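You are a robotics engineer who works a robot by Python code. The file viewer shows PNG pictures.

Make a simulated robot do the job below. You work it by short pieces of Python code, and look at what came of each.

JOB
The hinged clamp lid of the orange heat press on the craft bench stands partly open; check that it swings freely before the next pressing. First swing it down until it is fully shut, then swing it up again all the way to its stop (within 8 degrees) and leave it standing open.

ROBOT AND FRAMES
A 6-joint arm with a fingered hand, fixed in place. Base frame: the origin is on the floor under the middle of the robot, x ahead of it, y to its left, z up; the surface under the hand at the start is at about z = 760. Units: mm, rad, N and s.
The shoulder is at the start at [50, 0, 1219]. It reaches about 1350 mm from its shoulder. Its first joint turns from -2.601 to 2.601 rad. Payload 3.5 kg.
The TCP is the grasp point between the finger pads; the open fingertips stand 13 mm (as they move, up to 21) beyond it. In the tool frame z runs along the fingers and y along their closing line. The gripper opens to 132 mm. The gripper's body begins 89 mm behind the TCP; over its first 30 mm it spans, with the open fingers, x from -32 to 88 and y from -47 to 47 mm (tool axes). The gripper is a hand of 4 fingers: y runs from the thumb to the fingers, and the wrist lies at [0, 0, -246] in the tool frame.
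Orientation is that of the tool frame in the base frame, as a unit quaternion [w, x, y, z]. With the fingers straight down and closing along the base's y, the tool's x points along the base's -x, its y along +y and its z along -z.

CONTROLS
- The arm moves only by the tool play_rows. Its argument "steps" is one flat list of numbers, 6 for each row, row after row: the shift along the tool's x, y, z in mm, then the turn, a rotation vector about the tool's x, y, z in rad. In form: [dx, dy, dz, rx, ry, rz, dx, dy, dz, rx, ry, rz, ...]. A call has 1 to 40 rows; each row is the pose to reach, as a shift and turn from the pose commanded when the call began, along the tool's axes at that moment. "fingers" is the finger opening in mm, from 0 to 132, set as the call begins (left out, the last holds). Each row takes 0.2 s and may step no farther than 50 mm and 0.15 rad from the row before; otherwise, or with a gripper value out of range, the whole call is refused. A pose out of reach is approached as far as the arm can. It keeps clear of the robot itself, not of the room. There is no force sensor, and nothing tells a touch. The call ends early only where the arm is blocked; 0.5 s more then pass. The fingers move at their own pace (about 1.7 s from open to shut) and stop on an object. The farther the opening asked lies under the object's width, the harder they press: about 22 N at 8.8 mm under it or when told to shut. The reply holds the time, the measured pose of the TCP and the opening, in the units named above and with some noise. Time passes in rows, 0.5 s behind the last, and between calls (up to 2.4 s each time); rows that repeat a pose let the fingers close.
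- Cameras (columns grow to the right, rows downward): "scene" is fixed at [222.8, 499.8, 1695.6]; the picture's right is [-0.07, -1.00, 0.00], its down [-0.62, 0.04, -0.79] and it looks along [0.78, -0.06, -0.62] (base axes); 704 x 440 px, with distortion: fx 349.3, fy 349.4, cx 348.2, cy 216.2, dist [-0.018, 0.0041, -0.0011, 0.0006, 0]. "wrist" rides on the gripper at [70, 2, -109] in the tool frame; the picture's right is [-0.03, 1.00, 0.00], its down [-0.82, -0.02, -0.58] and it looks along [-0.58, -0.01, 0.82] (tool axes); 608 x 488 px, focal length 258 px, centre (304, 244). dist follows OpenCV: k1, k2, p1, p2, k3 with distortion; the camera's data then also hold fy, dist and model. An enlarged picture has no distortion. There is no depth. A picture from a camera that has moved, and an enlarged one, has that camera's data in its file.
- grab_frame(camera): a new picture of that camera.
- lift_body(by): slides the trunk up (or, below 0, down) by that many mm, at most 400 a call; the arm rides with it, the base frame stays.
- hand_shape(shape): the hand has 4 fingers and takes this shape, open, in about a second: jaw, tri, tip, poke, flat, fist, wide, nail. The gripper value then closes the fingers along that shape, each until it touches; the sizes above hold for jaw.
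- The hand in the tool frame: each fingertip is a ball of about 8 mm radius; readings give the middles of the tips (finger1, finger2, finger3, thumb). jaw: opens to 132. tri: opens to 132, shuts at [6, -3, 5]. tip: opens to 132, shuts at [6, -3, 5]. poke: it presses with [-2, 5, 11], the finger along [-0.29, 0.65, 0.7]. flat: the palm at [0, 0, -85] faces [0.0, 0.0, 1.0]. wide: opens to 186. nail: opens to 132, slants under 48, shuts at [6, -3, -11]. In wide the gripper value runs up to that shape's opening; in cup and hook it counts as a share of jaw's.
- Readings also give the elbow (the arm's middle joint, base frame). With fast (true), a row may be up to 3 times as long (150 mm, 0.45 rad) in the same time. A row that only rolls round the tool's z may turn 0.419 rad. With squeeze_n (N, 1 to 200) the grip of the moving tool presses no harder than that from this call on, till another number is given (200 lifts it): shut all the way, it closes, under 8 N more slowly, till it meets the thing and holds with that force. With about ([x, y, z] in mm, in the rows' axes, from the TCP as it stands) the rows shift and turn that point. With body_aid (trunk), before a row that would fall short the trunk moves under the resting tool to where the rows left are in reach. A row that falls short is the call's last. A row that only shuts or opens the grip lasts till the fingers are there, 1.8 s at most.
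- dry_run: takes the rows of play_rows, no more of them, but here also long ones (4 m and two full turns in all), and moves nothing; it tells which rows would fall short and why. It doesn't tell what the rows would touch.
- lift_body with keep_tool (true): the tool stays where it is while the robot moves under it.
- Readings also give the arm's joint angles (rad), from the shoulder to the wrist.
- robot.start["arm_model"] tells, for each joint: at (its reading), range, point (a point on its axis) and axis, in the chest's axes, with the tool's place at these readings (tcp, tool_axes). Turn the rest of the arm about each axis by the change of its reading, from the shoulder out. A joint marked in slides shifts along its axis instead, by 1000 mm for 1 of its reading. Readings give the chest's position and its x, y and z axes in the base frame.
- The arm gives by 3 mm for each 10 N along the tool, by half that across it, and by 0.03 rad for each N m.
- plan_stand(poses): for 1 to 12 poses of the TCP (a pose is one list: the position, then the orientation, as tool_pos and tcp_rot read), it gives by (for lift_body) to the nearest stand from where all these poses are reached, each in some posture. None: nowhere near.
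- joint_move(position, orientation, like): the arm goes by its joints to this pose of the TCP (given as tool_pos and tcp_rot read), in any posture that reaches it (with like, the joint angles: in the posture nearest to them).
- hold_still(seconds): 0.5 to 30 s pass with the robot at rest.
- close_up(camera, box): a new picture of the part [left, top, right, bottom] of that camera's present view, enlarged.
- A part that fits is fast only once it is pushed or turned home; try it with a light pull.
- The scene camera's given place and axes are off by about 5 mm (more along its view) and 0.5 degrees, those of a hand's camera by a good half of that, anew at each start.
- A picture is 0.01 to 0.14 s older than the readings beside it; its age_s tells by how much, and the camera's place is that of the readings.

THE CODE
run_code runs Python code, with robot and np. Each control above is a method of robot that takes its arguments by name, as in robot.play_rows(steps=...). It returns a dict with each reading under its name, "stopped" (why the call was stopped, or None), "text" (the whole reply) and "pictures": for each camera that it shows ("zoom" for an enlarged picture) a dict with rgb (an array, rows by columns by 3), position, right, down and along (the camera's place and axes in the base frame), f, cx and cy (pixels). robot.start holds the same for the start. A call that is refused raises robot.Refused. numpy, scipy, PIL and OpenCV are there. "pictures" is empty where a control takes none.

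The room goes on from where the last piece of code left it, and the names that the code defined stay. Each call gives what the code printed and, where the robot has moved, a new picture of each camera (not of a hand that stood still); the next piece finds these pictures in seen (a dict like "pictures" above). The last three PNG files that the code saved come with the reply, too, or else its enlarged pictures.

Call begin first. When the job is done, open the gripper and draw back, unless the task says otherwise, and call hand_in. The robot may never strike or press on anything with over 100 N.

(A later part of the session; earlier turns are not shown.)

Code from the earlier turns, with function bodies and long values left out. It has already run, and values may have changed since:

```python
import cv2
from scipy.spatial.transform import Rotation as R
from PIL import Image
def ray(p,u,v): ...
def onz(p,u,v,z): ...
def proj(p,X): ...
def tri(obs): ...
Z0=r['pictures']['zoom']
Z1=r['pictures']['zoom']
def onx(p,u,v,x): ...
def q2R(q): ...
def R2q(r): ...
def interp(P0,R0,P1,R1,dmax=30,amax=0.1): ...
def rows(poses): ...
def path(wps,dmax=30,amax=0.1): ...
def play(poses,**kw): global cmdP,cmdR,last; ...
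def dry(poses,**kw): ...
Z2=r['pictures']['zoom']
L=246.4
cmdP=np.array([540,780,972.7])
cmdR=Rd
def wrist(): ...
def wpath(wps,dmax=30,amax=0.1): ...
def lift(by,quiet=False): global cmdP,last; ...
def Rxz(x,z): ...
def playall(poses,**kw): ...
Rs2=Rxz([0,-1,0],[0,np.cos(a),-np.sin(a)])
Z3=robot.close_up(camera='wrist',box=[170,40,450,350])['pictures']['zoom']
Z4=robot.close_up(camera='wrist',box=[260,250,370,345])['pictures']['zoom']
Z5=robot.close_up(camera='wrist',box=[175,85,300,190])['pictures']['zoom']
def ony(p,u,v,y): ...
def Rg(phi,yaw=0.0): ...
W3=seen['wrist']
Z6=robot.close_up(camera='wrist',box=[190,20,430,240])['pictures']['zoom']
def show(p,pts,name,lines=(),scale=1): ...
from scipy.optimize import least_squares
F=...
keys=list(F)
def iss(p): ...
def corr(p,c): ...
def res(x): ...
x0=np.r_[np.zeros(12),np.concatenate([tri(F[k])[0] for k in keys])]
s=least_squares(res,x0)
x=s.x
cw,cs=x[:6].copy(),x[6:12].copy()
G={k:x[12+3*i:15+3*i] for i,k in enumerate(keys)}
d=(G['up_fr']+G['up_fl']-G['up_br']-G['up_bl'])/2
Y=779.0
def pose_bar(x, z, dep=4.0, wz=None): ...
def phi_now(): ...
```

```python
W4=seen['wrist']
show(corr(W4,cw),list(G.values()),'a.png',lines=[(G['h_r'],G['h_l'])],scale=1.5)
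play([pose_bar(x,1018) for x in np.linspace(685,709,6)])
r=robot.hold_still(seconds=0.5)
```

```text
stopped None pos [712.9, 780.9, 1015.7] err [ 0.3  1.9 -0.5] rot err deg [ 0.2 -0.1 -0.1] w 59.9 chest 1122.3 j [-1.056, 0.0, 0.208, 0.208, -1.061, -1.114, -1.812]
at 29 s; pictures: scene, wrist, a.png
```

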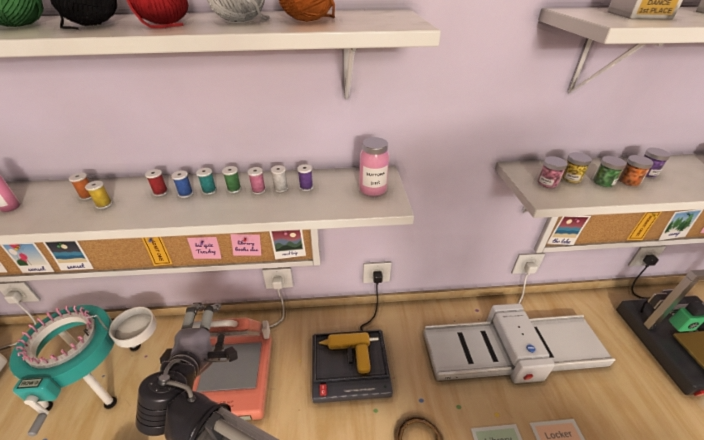

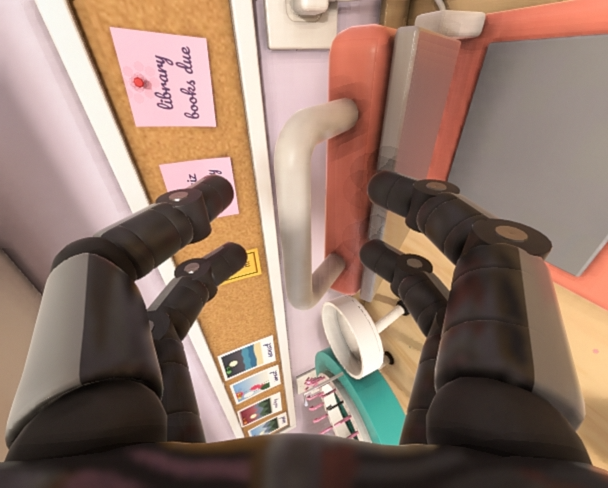

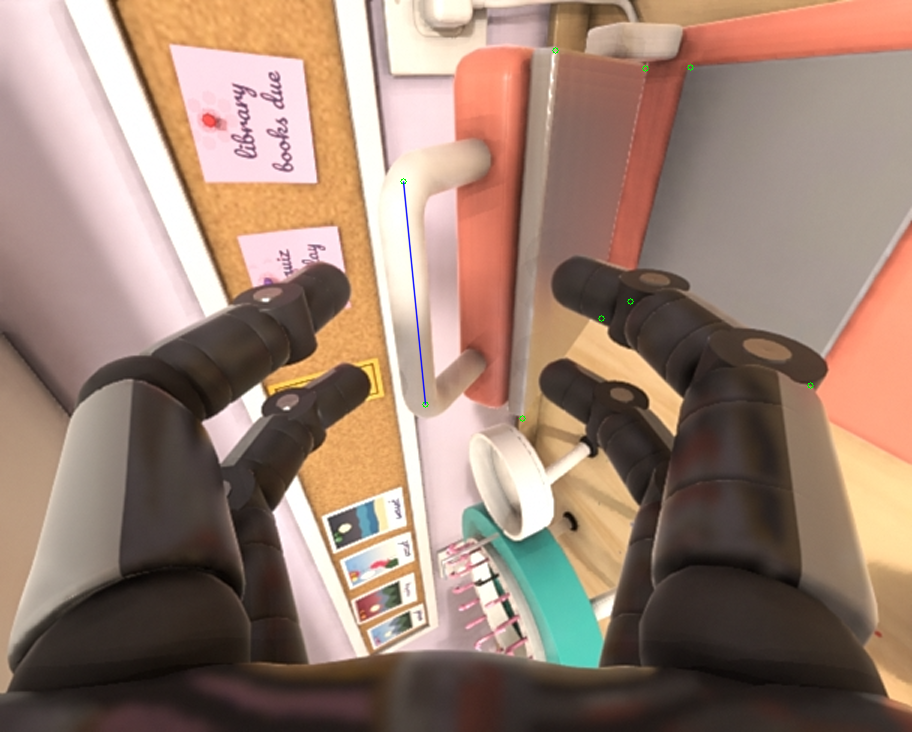

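```python
W5=seen['wrist']
def fitbar(obs):
    # obs: (picture,u,v) points on the bar's centre line; solve x,z with the bar along y
    def f(b):
        out=[]
        for p,u,v in obs:
            o,d=ray(p,u,v);n=np.cross(d,[0,1,0]);n/=np.linalg.norm(n);out.append((np.array([b[0],0,b[1]])-o)@n)
        return out
    s=least_squares(f,[700,1000]);return s.x,s.fun
print(fitbar([(corr(W5,cw),294,200),(corr(W4,cw),272,190),(corr(Z6,cw),156,300),(corr(Z1,cs),230,119)]))
print(tri([(corr(W5,cw),294,133),(corr(W4,cw),269,121),(corr(Z6,cw),146,185),(corr(Z4,cw),368,398)]))
# check the camera against the fingertips
Rt=q2R(last['tcp_rot']);Pt=np.array(last['tool_pos'])
tips=[Pt+Rt.apply(t) for t in last['fingertips']]
print(proj(W5,np.array(tips)),proj(corr(W5,cw),np.array(tips)))
show(corr(W5,cw),tips+list(G.values()),'a.png',lines=[(G['h_r'],G['h_l'])],scale=1.5)
```

```text
(array([ 707.5, 1020.4]), array([-0.4,  0.5, -0.2,  0. ]))
(array([ 709.3,  736. , 1017.8]), [array([ 2.4, -0. ]), array([-0.9,  0.1]), array([-0.5,  0.1]), array([-0.9,  1.4])])
[[382.7 192.9]
 [372.2 254.4]
 [236.3 255.7]
 [222.4 196.4]] [[385.5 190.4]
 [374.3 255.3]
 [232.2 256.6]
 [216.7 194.2]]
at 29 s; pictures: a.png
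```

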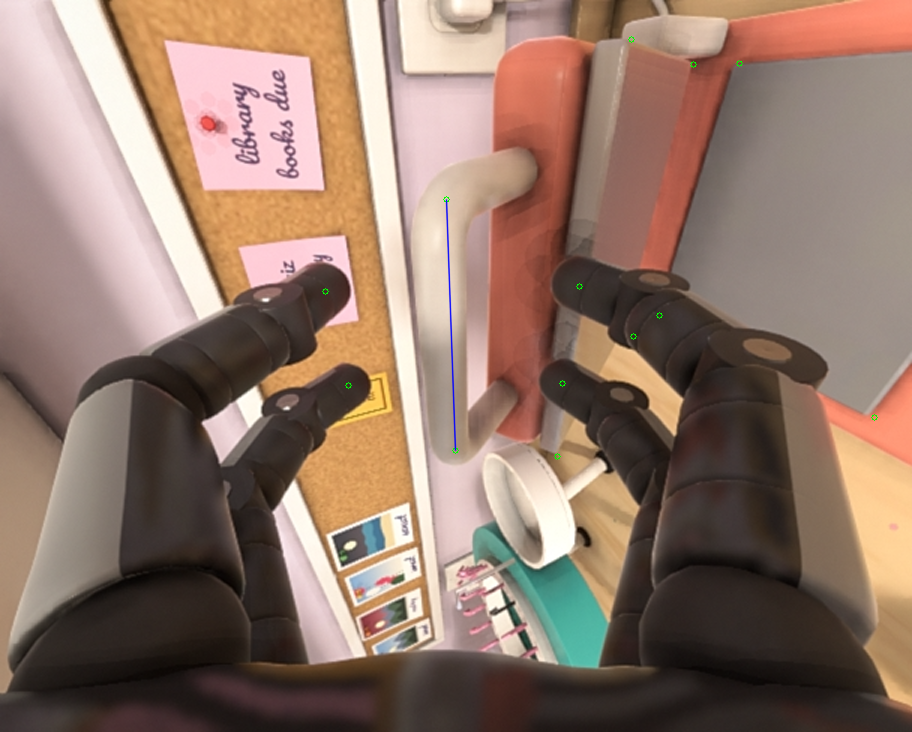

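```python
DEP=2.0
play([pose_bar(707.5,1020.4,DEP)]*2)
play([pose_bar(707.5,1020.4,DEP)]*8,fingers=0,squeeze_n=10)
r=robot.hold_still(seconds=0.5);print(r['text'])
```

```text
stopped None pos [710.4, 779.2, 1018.2] err [ 1.1  0.2 -1.4] rot err deg [ 0.1 -0.  -0. ] w 59.9 chest 1122.3 j [-1.061, 0.0, 0.208, 0.208, -1.079, -1.114, -1.803]
stopped None pos [713.0, 779.1, 1018.5] err [ 3.7  0.1 -1.1] rot err deg [-0.  -0.  -0.1] w 1.5 chest 1122.9 j [-1.059, 0.0, 0.208, 0.208, -1.079, -1.114, -1.805]
t: 33.7
tool_pos: [713.1, 779.1, 1018.3]
tcp_rot: [-0.378, 0.598, -0.597, 0.38]
width: 1.8
shape: jaw
fingertips: [[18.1, 10.1, 4.1], [-17.3, 9.4, 4.2], [-17.6, -2.6, 3.4], [17.8, -4.7, 4.3]]
joint angles: [-1.059, 0.0, 0.208, 0.208, -1.079, -1.114, -1.805]
elbow: [438.9, 693.6, 1119.5]
trunk travel left (down, up): [-789.0, 181.0]
chest position: [1.1, 1.4, 1122.9]
chest axes: [[1.0, 0.0, -0.0009], [0.0, 1.0, -0.0006], [0.0009, 0.0006, 1.0]]
at 34 s; pictures: scene, wrist
```

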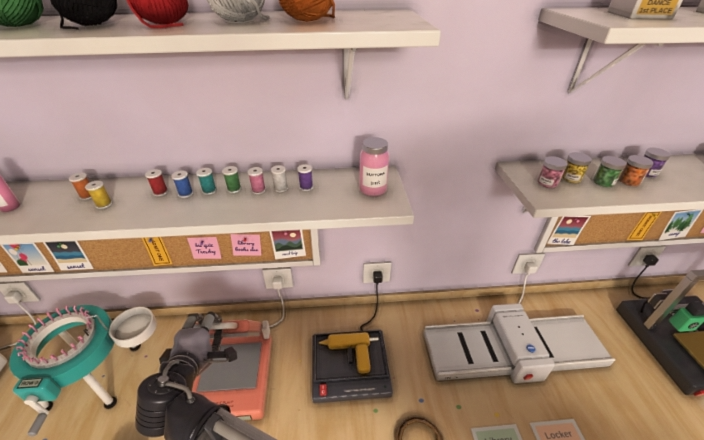

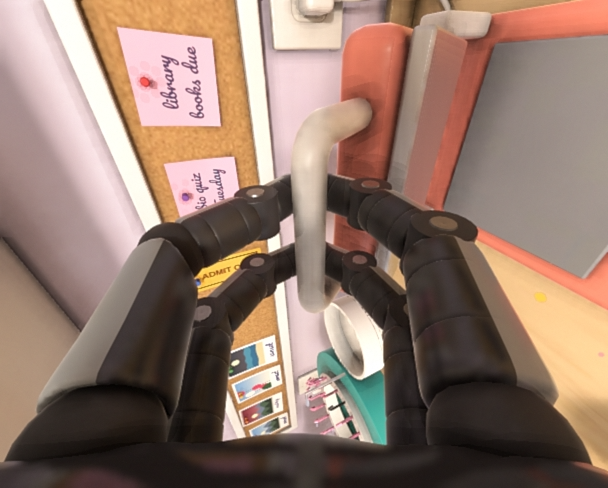

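```python
W6=seen['wrist'];p=corr(W6,cw)
print(ony(p,311,148,736),ony(p,316,297,821.8))
p5=corr(W5,cw);print(ony(p5,294,133,736),ony(p5,303,299,821.8))
print('plate corner',ony(p,436,25,705),ony(p5,418,26,705))
print('lower plate corner',proj(p,G['lo_br']),proj(p,G['lo_bl']))
Z7=robot.close_up(camera='wrist',box=[230,0,510,330])['pictures']['zoom']
Z8=robot.close_up(camera='scene',box=[160,300,310,440])['pictures']['zoom']
```

```text
[ 687.7  736.  1024.1] [ 707.7  821.8 1012.1]
[ 709.9  736.  1018.5] [ 709.   821.8 1017.8]
plate corner [713.7 705.  957.5] [714.2 705.  963.6]
lower plate corner [[497.7  41.9]] [[442.9 211.1]]
at 34 s; pictures: 055_zoom.png, 056_zoom.png
```

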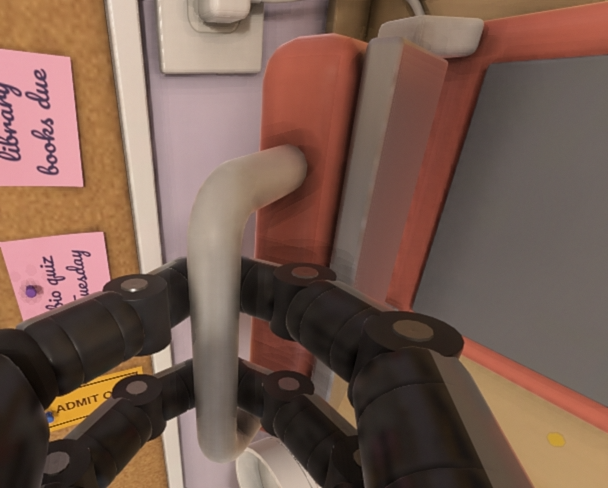

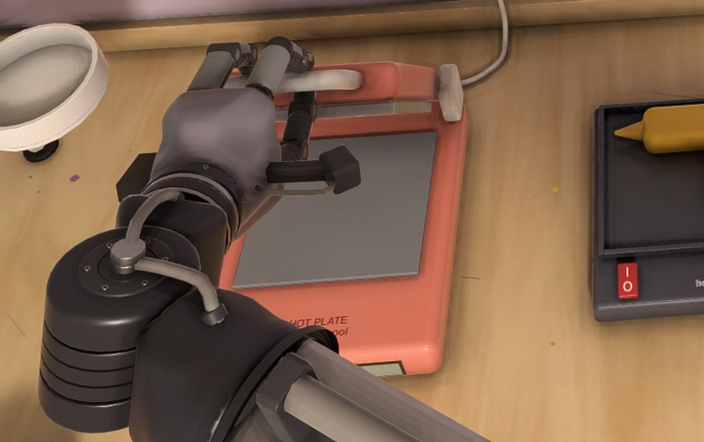

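```python
H=np.array([818.,834.]);B0=np.array([707.5,1020.4]);TH0=59.0
def rot_lid(X,th,Hh=None):
    Hh=H if Hh is None else Hh
    X=np.array(X,float);a=np.radians(th-TH0);dx,dz=X[...,0]-Hh[0],X[...,2]-Hh[1]
    out=X.copy();out[...,0]=Hh[0]+dx*np.cos(a)+dz*np.sin(a);out[...,2]=Hh[1]-dx*np.sin(a)+dz*np.cos(a);return out
def bar(th): return rot_lid([B0[0],Y,B0[1]],th)[[0,2]]
def overlay(p,th,name,scale=1.5):
    p=corr(p,cs if iss(p) else cw)
    g={k:rot_lid(G[k],th) for k in ('up_fr','up_fl','up_br','h_r','h_l')}
    b=bar(th)
    show(p,list(g.values())+[G[k] for k in G if k.startswith('lo')],name,lines=[([b[0],740,b[1]],[b[0],818,b[1]]),(g['up_fr'],g['up_fl']),(g['up_fr'],g['up_br'])],scale=scale)
for th in (54,55,56,57,58):
    b=bar(th);Rt=q2R(last['tcp_rot'])
    print(th,b,proj(p,[b[0],763,b[1]]),proj(p,rot_lid(G['up_fr'],th)),Rt.inv().apply(np.array([b[0],Y,b[1]])-last['tool_pos']))
q=corr(Z3,cw)
print('base',[ony(q,u,v,688) for u,v in [(134,42),(495,30),(132,95),(503,88)]])
DEP=15.0
ps=[pose_bar(*bar(th),DEP) for th in np.linspace(56,41,11)]
print([np.round(x[0],1) for x in ps[:2]],cmdP)
```

```text
54 [ 691.7 1010.1] [[340.3 214.1]] [[469.3  21. ]] [  0.1  16.7 -15.7]
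55 [ 694.8 1012.2] [[331.2 212. ]] [[460.2  21.7]] [  0.1  13.4 -13.9]
56 [ 697.9 1014.4] [[322.4 209.9]] [[451.2  22.3]] [  0.1  10.1 -11.9]
57 [ 701.1 1016.4] [[314.1 207.7]] [[442.3  23. ]] [ 0.1  6.9 -9.9]
58 [ 704.3 1018.4] [[306.  205.6]] [[433.7  23.7]] [ 0.1  3.8 -7.9]
base [array([825.9, 688. , 762. ]), array([606.3, 688. , 762.1]), array([826.2, 688. , 797.1]), array([604.5, 688. , 800.1])]
[array([ 711.1,  779. , 1007.2]), array([ 706.3,  779. , 1003.8])] [ 709.3  779.  1019.6]
at 34 s; pictures: none, as the robot has not moved
```

```python
DEP=13.0
ps=[pose_bar(*bar(th),DEP) for th in np.r_[57.5,57.5,np.linspace(56.5,42,14)]]
play(ps);print(phi_now(),last['fingertips'])
W=robot.grab_frame(camera='wrist')['pictures']['wrist'];overlay(W,42,'a.png')
```

```text
stopped None pos [668.8, 779.7, 971.3] err [ 0.7  0.7 -0.6] rot err deg [-0.4 -0.  -0.2] w 0.6 chest 1123.1 j [-1.073, 0.0, 0.204, 0.204, -0.845, -1.19, -1.894]
38.142341687609935 [[18.8, 7.1, 3.4], [-17.3, 6.0, 2.6], [-17.7, -4.3, 3.0], [17.8, -4.7, 4.3]]
at 37 s; pictures: scene, wrist, a.png
```

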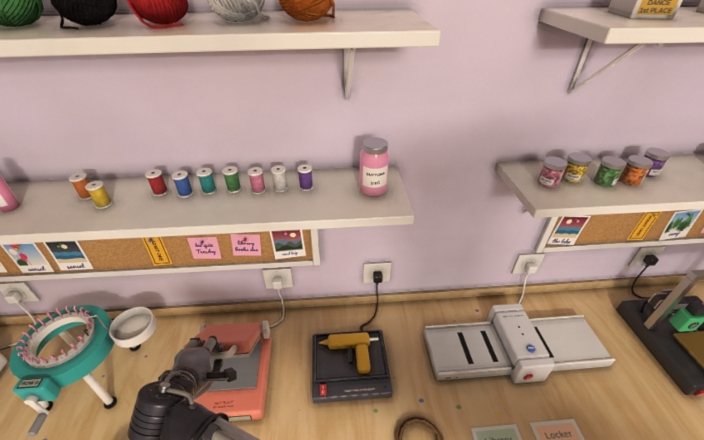

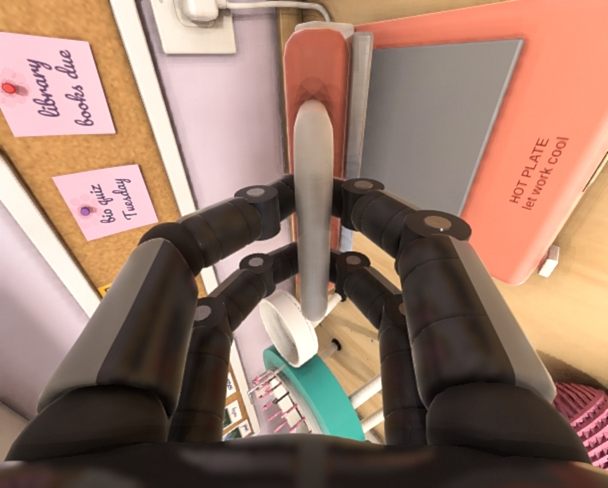

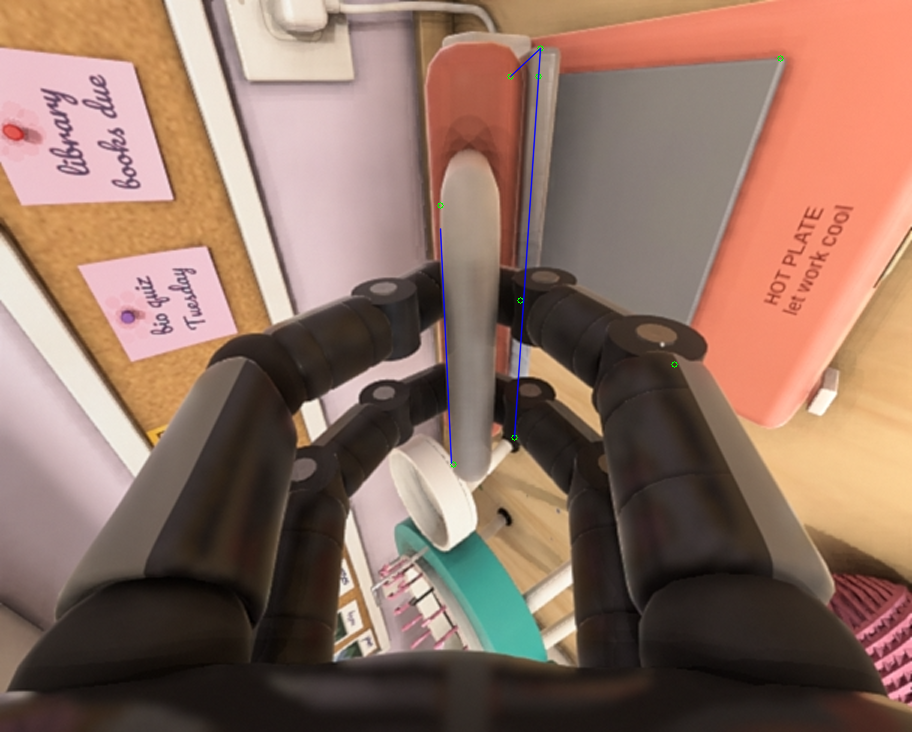

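```python
W7=W;p=corr(W7,cw)
print(ony(p,314,308,821.8),bar(42),bar(40),bar(39))
Z9=robot.close_up(camera='scene',box=[175,305,285,375])['pictures']['zoom']
Z10=robot.close_up(camera='wrist',box=[230,0,510,330])['pictures']['zoom']
overlay(Z9,40,'a.png',1.5);overlay(Z10,40,'b.png',1.5)
```

```text
[656.3 821.8 972.3] [657.8 979.9] [652.8 974.3] [650.4 971.4]
at 37 s; pictures: a.png, b.png
```

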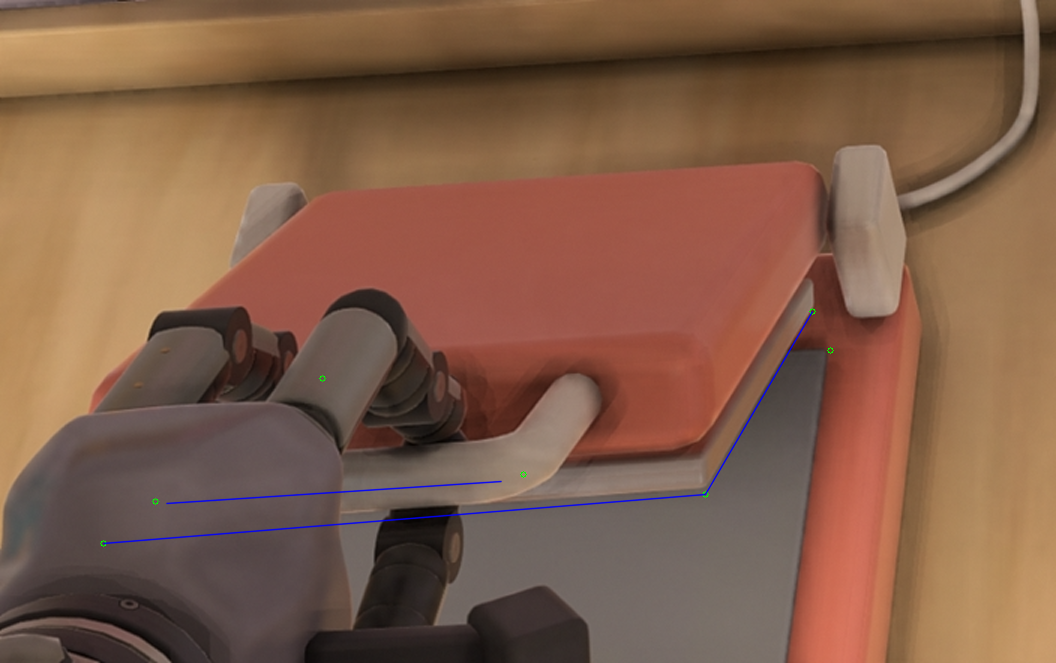

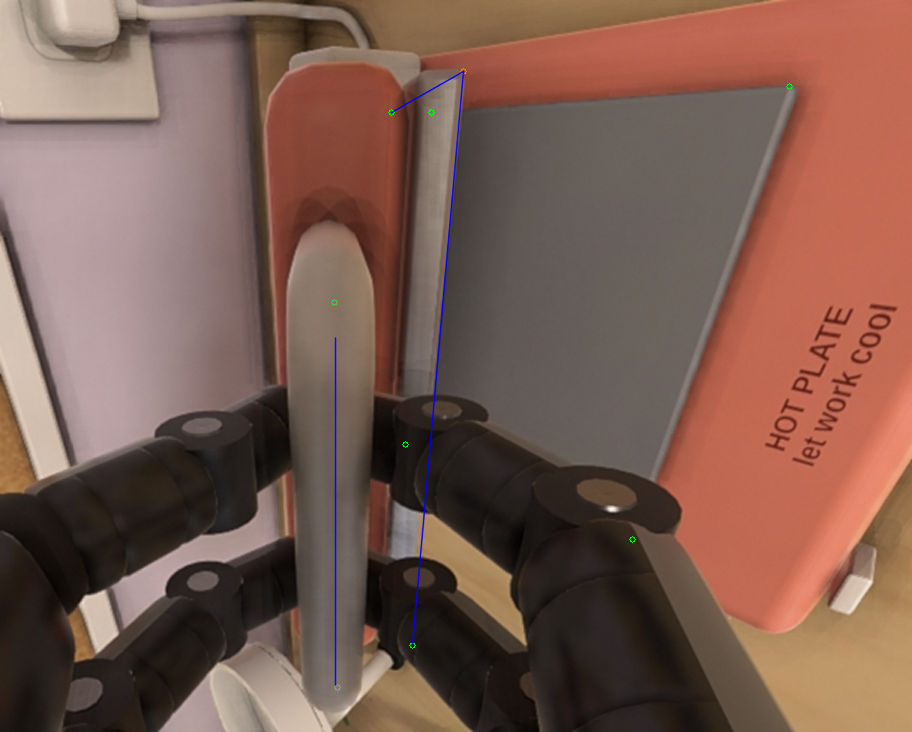

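```python
def stair(th0,th1,step,phi0,phi1,dep,verbose=False):
    n=int(np.ceil(abs(th1-th0)/step));ths=np.linspace(th0,th1,n+1);phs=np.linspace(phi0,phi1,n+1)
    for i in range(n):
        a,b=bar(ths[i]),bar(ths[i+1])
        wz1=b[1]+(L-dep)*np.sin(np.radians(phs[i+1]));dz=wz1-wrist()[2]
        # shift halfway, lift, and leave the other half to the next step
        P,Rr=pose_bar((a[0]+b[0])/2,b[1]-dz,dep)
        r=robot.play_rows(steps=rows([(P,Rr)]));globals().update(cmdP=P,cmdR=Rr)
        if r['stopped'] or 'out of reach' in r['text']: print(r['text']);return False
        r=lift(dz,quiet=True);e=np.array(r['tool_pos'])-cmdP
        if verbose or i==n-1: print(round(ths[i+1],1),r['tool_pos'],'err',e,'w',r['width'],[t[1] for t in r['fingertips']])
        if r['stopped'] or np.linalg.norm(e)>7: print('halt',r['text']);return False
    play([pose_bar(*bar(th1),dep)]);return True
stair(42,20,2,phi_now(),38,14,True)
W=robot.grab_frame(camera='wrist')['pictures']['wrist'];overlay(W,19,'a.png')
```

```text
40.0 [666.7, 780.3, 966.0] err [0.4 1.3 0.4] w 0.2 [7.0, 6.0, -4.3, -2.8]
38.0 [660.8, 779.8, 960.4] err [-0.7  0.8  0.6] w 0.2 [7.0, 4.3, -4.3, -2.8]
36.0 [655.7, 780.2, 955.1] err [-1.1  1.2  1.3] w 0.2 [7.0, 4.3, -4.3, -2.8]
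34.0 [651.6, 780.7, 948.1] err [-0.7  1.7  0.5] w 0.2 [7.0, 4.3, -4.3, -2.8]
32.0 [647.0, 779.7, 940.9] err [-1.   0.7 -0.4] w 0.2 [7.0, 4.3, -4.3, -2.8]
30.0 [644.0, 780.1, 934.7] err [ 0.   1.1 -0.1] w 0.2 [7.0, 4.3, -4.3, -2.8]
28.0 [640.3, 781.9, 928.3] err [0.1 2.9 0.1] w 0.2 [7.0, 4.3, -4.3, -2.8]
26.0 [637.2, 781.3, 920.8] err [ 0.6  2.3 -0.7] w 0.2 [7.0, 4.3, -4.3, -2.8]
24.0 [633.1, 781.1, 914.7] err [-0.1  2.1  0. ] w 0.2 [7.0, 4.3, -4.7, -3.0]
22.0 [630.0, 780.7, 907.8] err [-0.1  1.7  0.1] w 0.2 [7.0, 6.3, -4.7, -3.8]
20.0 [628.2, 780.4, 899.2] err [ 1.   1.4 -1.5] w 0.2 [7.0, 6.3, -4.7, -3.1]
stopped None pos [627.7, 780.5, 899.6] err [ 1.8  1.5 -1.1] rot err deg [-0.2  0.1 -0.2] w 0.2 chest 1052.0 j [-1.115, 0.0, 0.195, 0.195, -0.855, -1.223, -1.864]
at 50 s; pictures: scene, wrist, a.png
```

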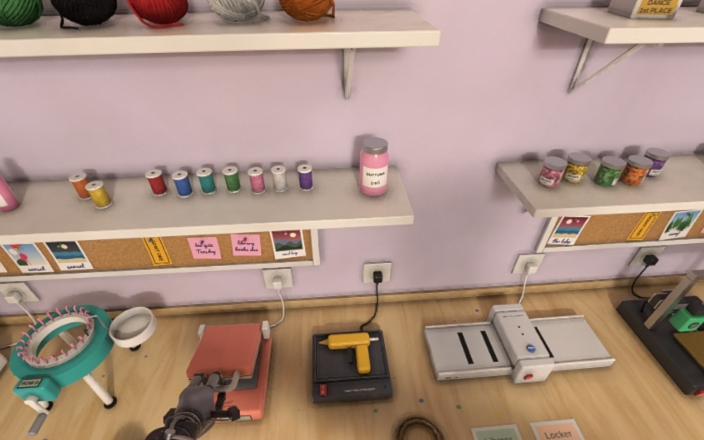

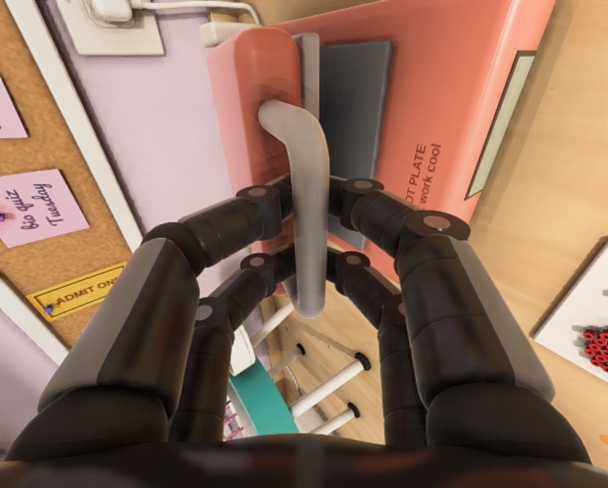

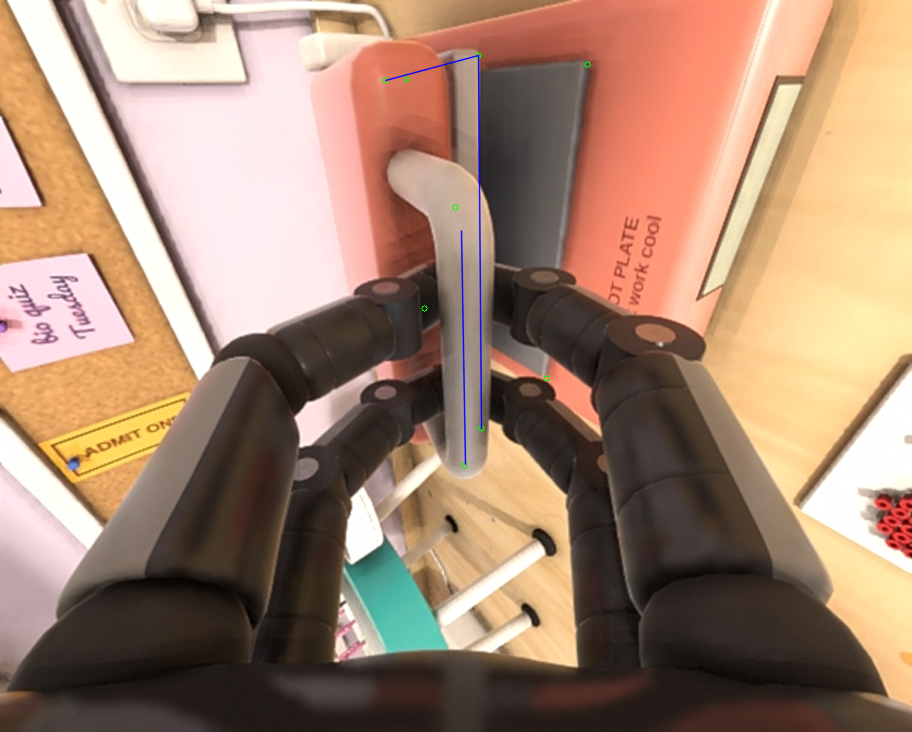

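```python
stair(20,6,2,phi_now(),38,13,True)
W=robot.grab_frame(camera='wrist')['pictures']['wrist'];overlay(W,5,'a.png')
```

```text
18.0 [624.3, 780.1, 894.0] err [ 0.5  1.1 -0.2] w 0.2 [6.9, 6.3, -4.7, -3.1]
16.0 [623.4, 779.7, 885.9] err [ 2.   0.7 -1.1] w 0.2 [6.9, 5.8, -4.7, -3.1]
14.0 [621.3, 780.6, 878.9] err [ 2.   1.6 -0.8] w 0.2 [6.9, 5.8, -4.7, -3.1]
12.0 [618.5, 779.1, 870.4] err [ 1.1  0.1 -1.9] w 0.2 [6.9, 5.8, -4.7, -3.1]
10.0 [618.4, 779.6, 863.9] err [ 2.6  0.6 -1. ] w 0.2 [6.9, 5.8, -4.7, -3.1]
8.0 [617.2, 780.4, 858.0] err [2.7 1.4 0.6] w 0.2 [6.9, 5.8, -4.7, -3.1]
6.0 [616.1, 780.2, 850.1] err [2.7 1.2 0.2] w 0.2 [6.9, 5.8, -4.7, -3.1]
stopped None pos [616.0, 780.0, 850.1] err [3.1 1.  0.2] rot err deg [-0.3  0.3 -0.3] w 0.2 chest 1002.7 j [-1.126, 0.0, 0.192, 0.192, -0.853, -1.23, -1.859]
at 59 s; pictures: scene, wrist, a.png
```

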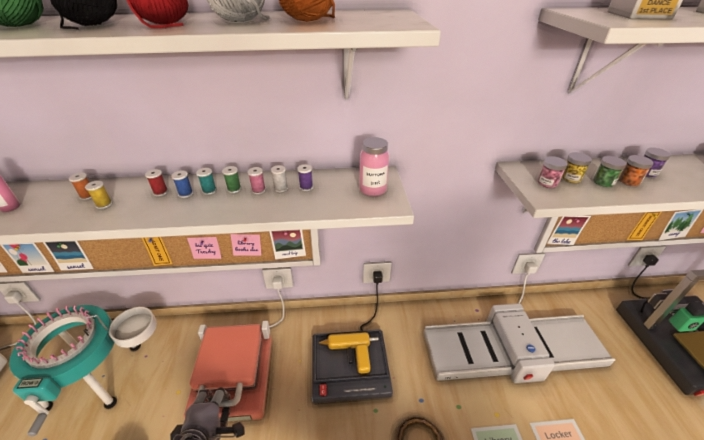

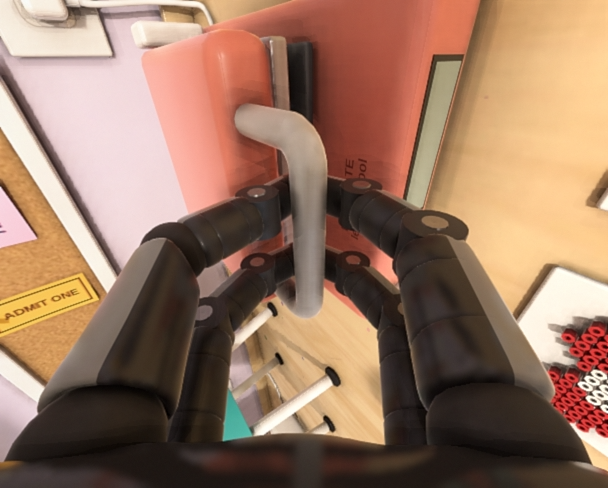

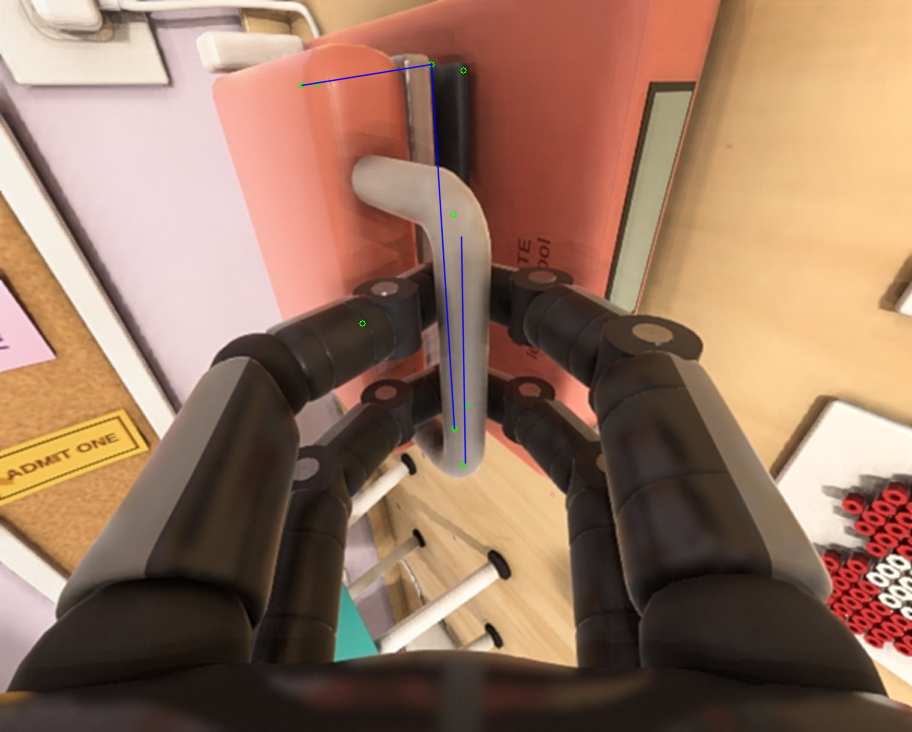

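```python
def snap(box=(215,10,365,140)):
    return robot.close_up(camera='wrist',box=list(box))['pictures']['zoom']
ims=[]
for a,b in [(6,3),(3,1),(1,0)]:
    stair(a,b,1.5,phi_now(),39,15.5,True);ims.append(snap())
for i,z in enumerate(ims): Image.fromarray(z['rgb']).save(f's{i}.png')
```

```text
4.5 [615.6, 779.8, 842.0] err [ 1.1  0.8 -0.6] w 0.2 [6.9, 5.8, -4.7, -3.1]
3.0 [615.7, 779.1, 836.7] err [ 1.8  0.1 -0.2] w 0.2 [5.2, 4.4, -2.9, -5.1]
stopped None pos [615.7, 779.1, 836.7] err [ 2.   0.1 -0.2] rot err deg [-0.2 -0.3  0. ] w 0.2 chest 991.0 j [-1.126, 0.0, 0.192, 0.192, -0.845, -1.229, -1.862]
2.0 [614.1, 777.9, 834.6] err [ 0.5 -1.1  1.5] w 0.2 [3.9, 4.4, -2.9, -5.8]
1.0 [614.6, 779.4, 830.0] err [1.1 0.4 0.7] w 0.2 [3.0, 4.4, -2.9, -8.3]
stopped None pos [614.6, 779.3, 830.0] err [1.2 0.3 0.7] rot err deg [-0.3 -0.3  0.1] w 0.2 chest 983.1 j [-1.126, 0.0, 0.192, 0.192, -0.846, -1.23, -1.868]
0.0 [615.1, 778.3, 827.7] err [ 1.7 -0.7  2.2] w 0.2 [1.7, 4.4, -2.9, -8.9]
stopped None pos [615.0, 778.3, 827.6] err [ 1.6 -0.7  2.1] rot err deg [-0.5  0.   0. ] w 0.2 chest 980.6 j [-1.124, 0.0, 0.192, 0.192, -0.84, -1.23, -1.873]
at 65 s; pictures: scene, wrist, s0.png, s1.png, s2.png
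```

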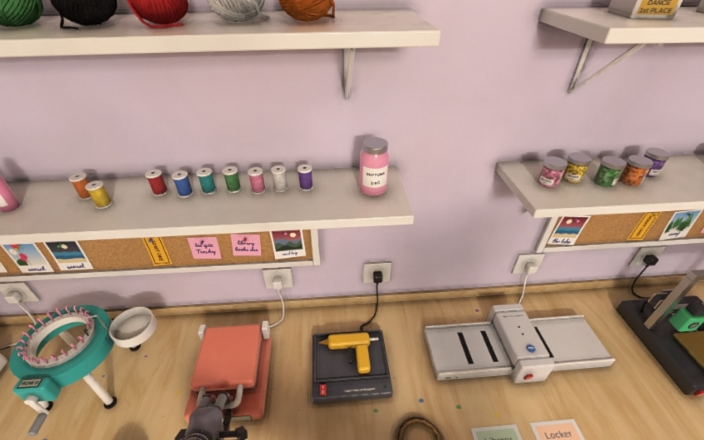

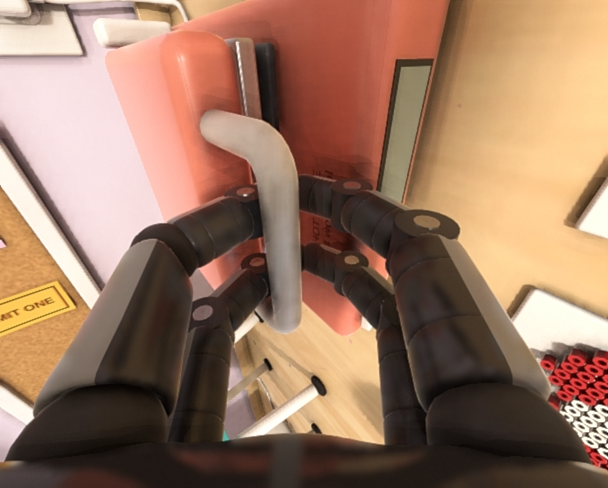

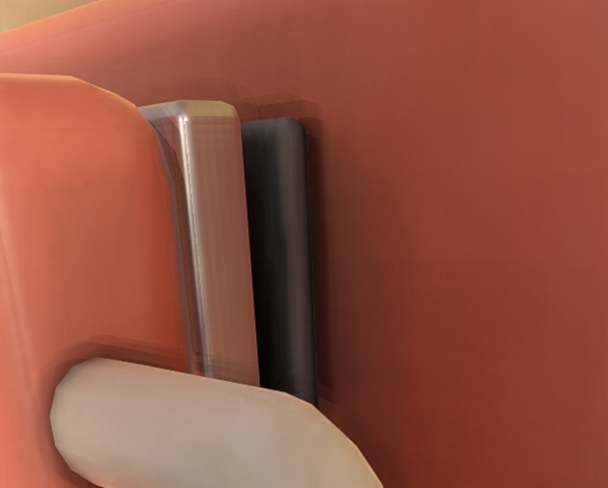

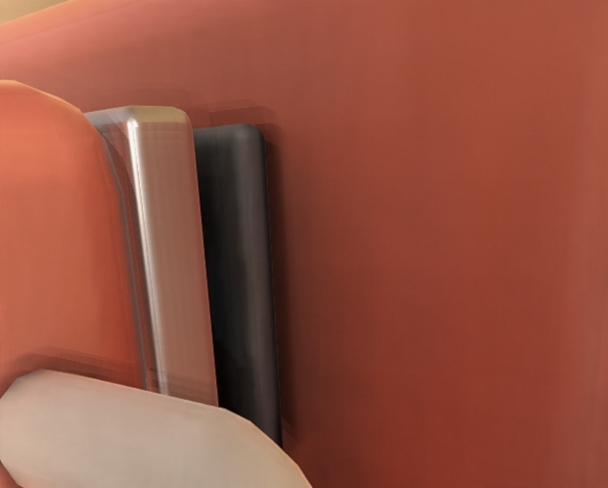

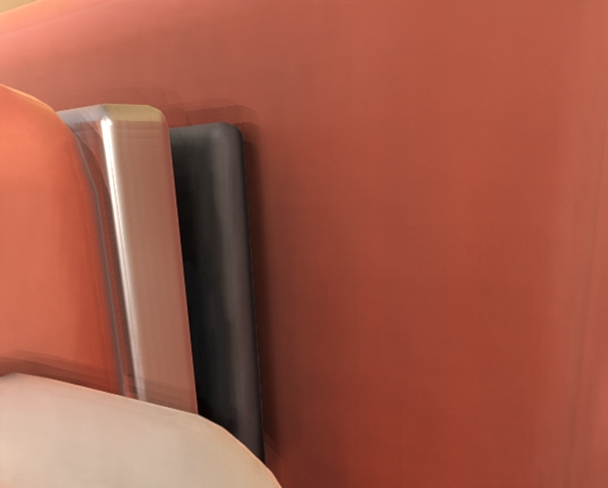

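```python
W8=seen['wrist'];Z11=robot.close_up(camera='scene',box=[175,310,285,410])['pictures']['zoom']
print(ony(corr(W8,cw),285,320,821.8),bar(3))
stair(0,2.5,2.5,phi_now(),39,15.5,True)
play([(cmdP,cmdR)]*5,fingers=36)
print(last['fingertips'])
overlay(Z11,3,'a.png',1.4)
```

```text
[607.5 821.8 844.7] [601.7 846.6]
2.5 [614.4, 779.8, 833.4] err [ 0.9  0.8 -1.6] w 0.2 [3.0, 4.4, -2.9, -6.0]
stopped None pos [614.4, 779.8, 833.7] err [ 0.8  0.8 -1.3] rot err deg [ 0.1 -0.   0. ] w 0.2 chest 987.6 j [-1.124, 0.0, 0.192, 0.192, -0.841, -1.227, -1.862]
stopped None pos [612.4, 778.3, 835.6] err [-1.2 -0.7  0.6] rot err deg [ 0.1 -0.2 -0. ] w 36.1 chest 988.9 j [-1.127, 0.0, 0.192, 0.192, -0.843, -1.23, -1.859]
[[18.0, 25.4, 4.8], [-18.2, 24.9, 5.5], [-17.9, -25.7, 6.0], [17.6, -25.9, 5.2]]
at 68 s; pictures: scene, wrist, a.png
```

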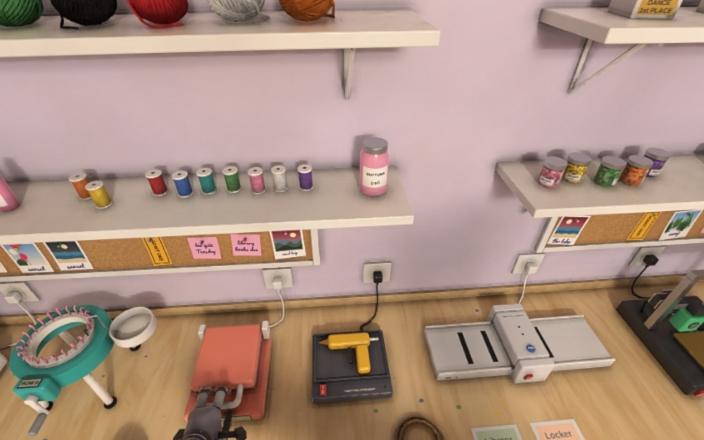

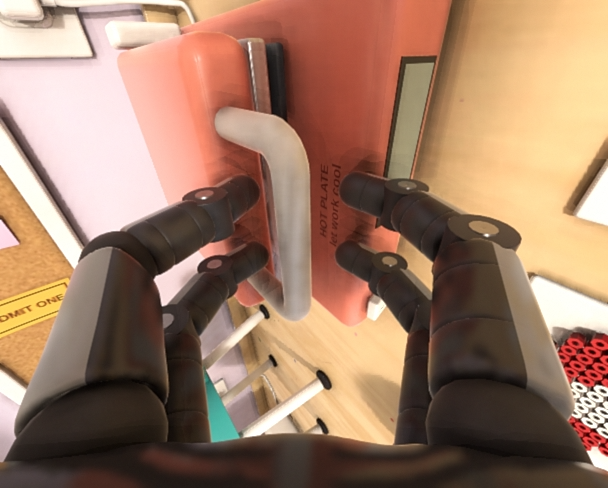

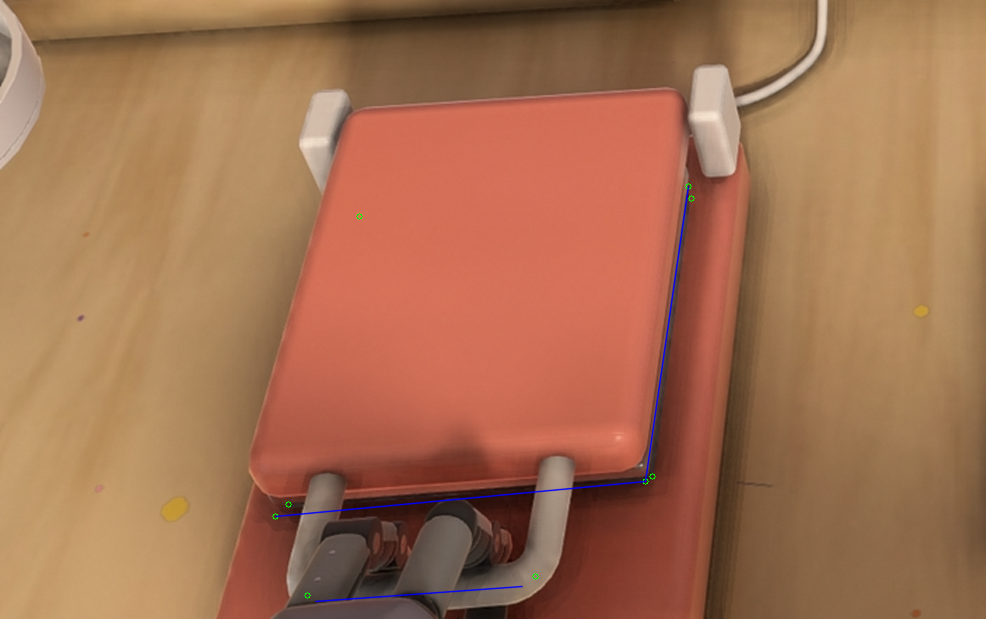

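```python
b=bar(2.5);zt=cmdR.apply([0,0,1])
play([pose_bar(b[0]-zt[0]*s,b[1]-zt[2]*s,15.5) for s in np.linspace(5,50,8)])
play([(cmdP+[-x,0,0],cmdR) for x in (15,30,45)])
Wf=robot.grab_frame(camera='wrist')['pictures']['wrist']
lift(1109-wrist()[2])
print(wrist())
ps=wpath([((340,560),Rg(40)),((480,400),Rs2),((730,400),Rs2)],dmax=35)
print(len(ps),[np.round(p[0]) for p in ps[::3]]);dry(ps[:40])
Image.fromarray(Wf['rgb']).save('a.png')
```

```text
stopped None pos [576.6, 779.6, 867.9] err [ 0.4  0.6 -0.7] rot err deg [0.  0.4 0. ] w 36.8 chest 991.3 j [-1.19, 0.0, 0.18, 0.18, -1.016, -1.243, -1.766]
stopped None pos [530.9, 779.2, 868.7] err [-0.3  0.2  0.1] rot err deg [0.  0.4 0. ] w 36.8 chest 991.3 j [-1.241, 0.0, 0.171, 0.171, -1.025, -1.286, -1.738]
lift None [529.3, 778.0, 988.5] err [-1.9 -1.   1. ] chest 1110.7
[ 316.8  779.  1109. ]
28 [array([531., 752., 983.]), array([531., 670., 968.]), array([529., 587., 955.]), array([528., 566., 929.]), array([518., 577., 911.]), array([503., 584., 912.]), array([485., 585., 933.]), array([542., 583., 944.]), array([636., 583., 944.]), array([730., 583., 944.])]
every row is in reach
fingertips at the last pose, as now bent (base frame): [[703.0, 575.0, 927.0], [703.0, 599.0, 954.0], [755.0, 600.0, 953.0], [755.0, 575.0, 927.0]]
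at 73 s; pictures: scene, wrist, a.png
```

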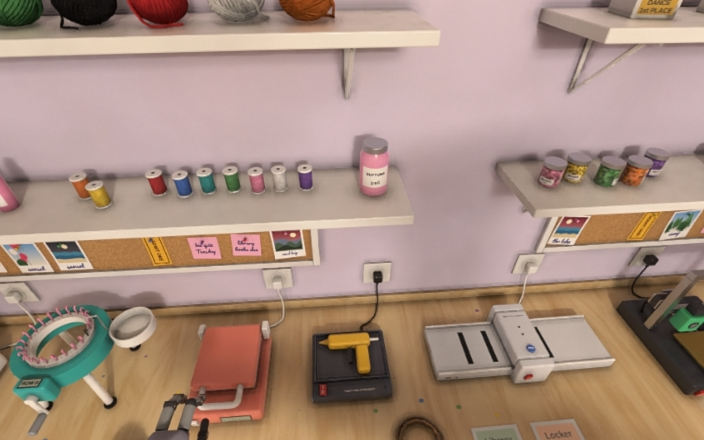

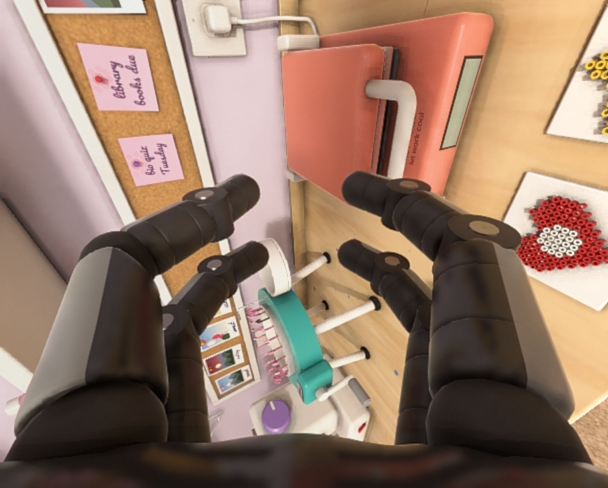

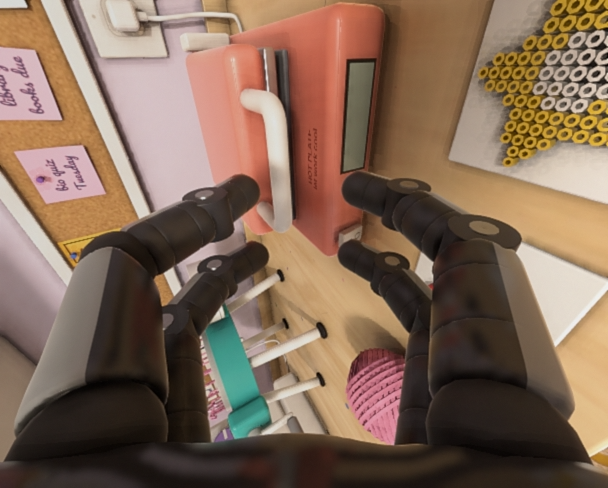

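```python
playall(ps);lift(-45);robot.hold_still(seconds=0.5)
Z12=robot.close_up(camera='wrist',box=[180,70,460,230])['pictures']['zoom']
Z13=robot.close_up(camera='wrist',box=[220,100,320,180])['pictures']['zoom']
Z14=robot.close_up(camera='wrist',box=[310,100,410,180])['pictures']['zoom']
```

```text
stopped None pos [728.9, 583.1, 945.3] err [-1.1 -0.   1.2] rot err deg [0.2 0.  0.1] w 36.8 chest 1109.3 j [-0.532, 0.0, 0.154, 0.154, 0.766, -1.185, -2.766]
lift None [728.6, 582.8, 898.6] err [-1.4 -0.3 -0.5] chest 1063.2
at 80 s; pictures: scene, wrist, 136_zoom.png, 137_zoom.png, 138_zoom.png
```

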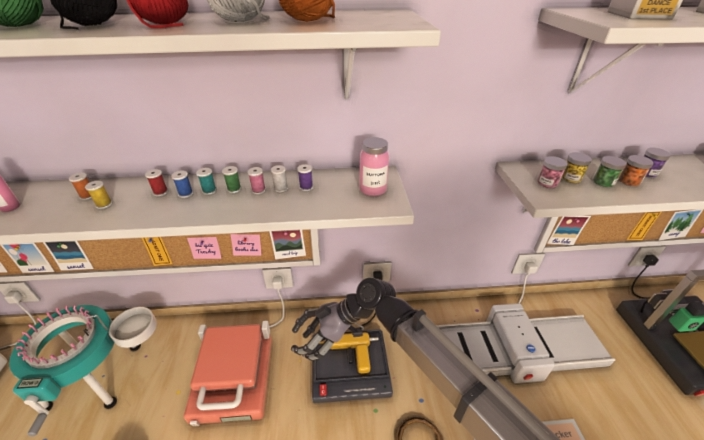

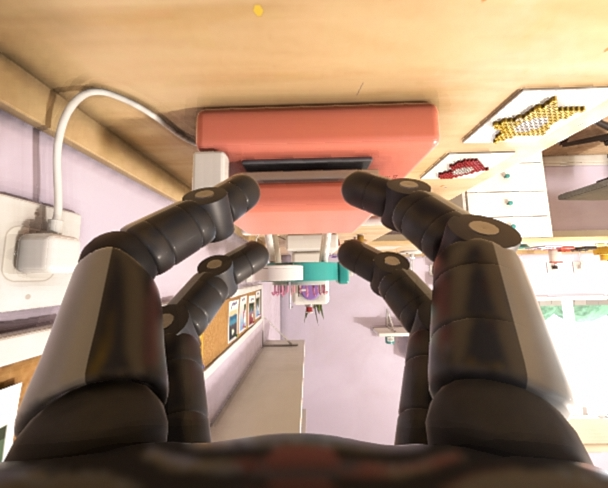

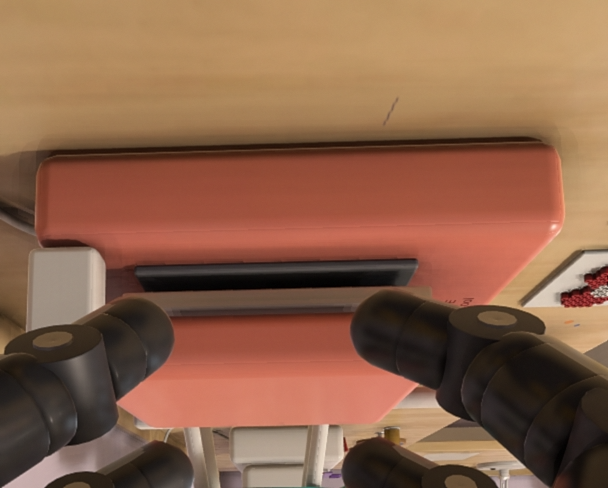

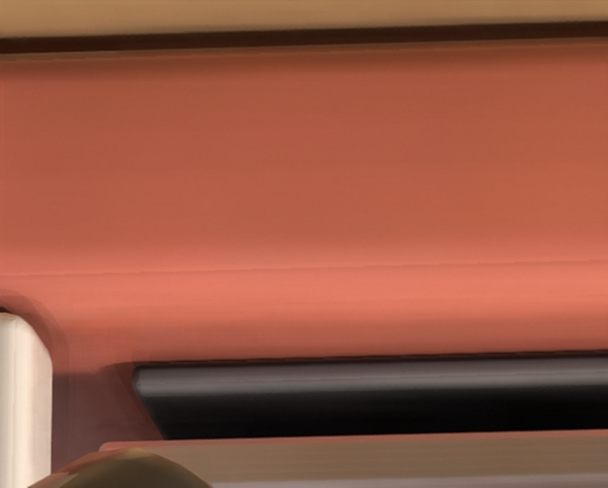

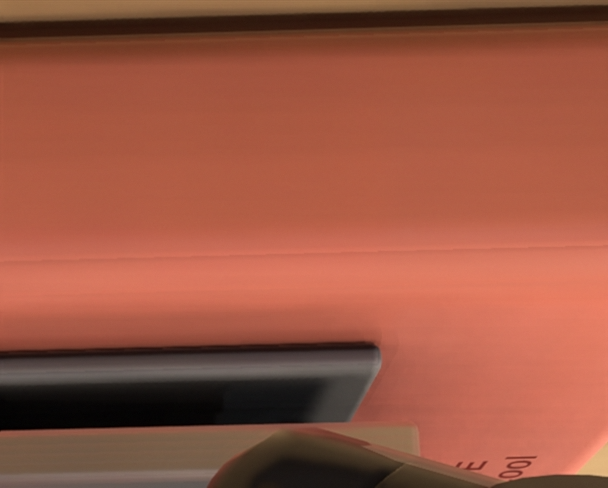

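```python
play([(cmdP,cmdR)]*6,fingers=132);robot.hold_still(seconds=0.5)
Z15=robot.close_up(camera='wrist',box=[180,90,460,250])['pictures']['zoom']
Z16=robot.close_up(camera='wrist',box=[215,140,315,220])['pictures']['zoom']
Z17=robot.close_up(camera='wrist',box=[340,140,450,228])['pictures']['zoom']
```

```text
stopped None pos [728.9, 583.3, 899.6] err [-1.1  0.2  0.5] rot err deg [0.1 0.  0. ] w 132.1 chest 1063.1 j [-0.532, 0.0, 0.154, 0.154, 0.764, -1.183, -2.766]
at 83 s; pictures: scene, wrist, 142_zoom.png, 143_zoom.png, 144_zoom.png
```

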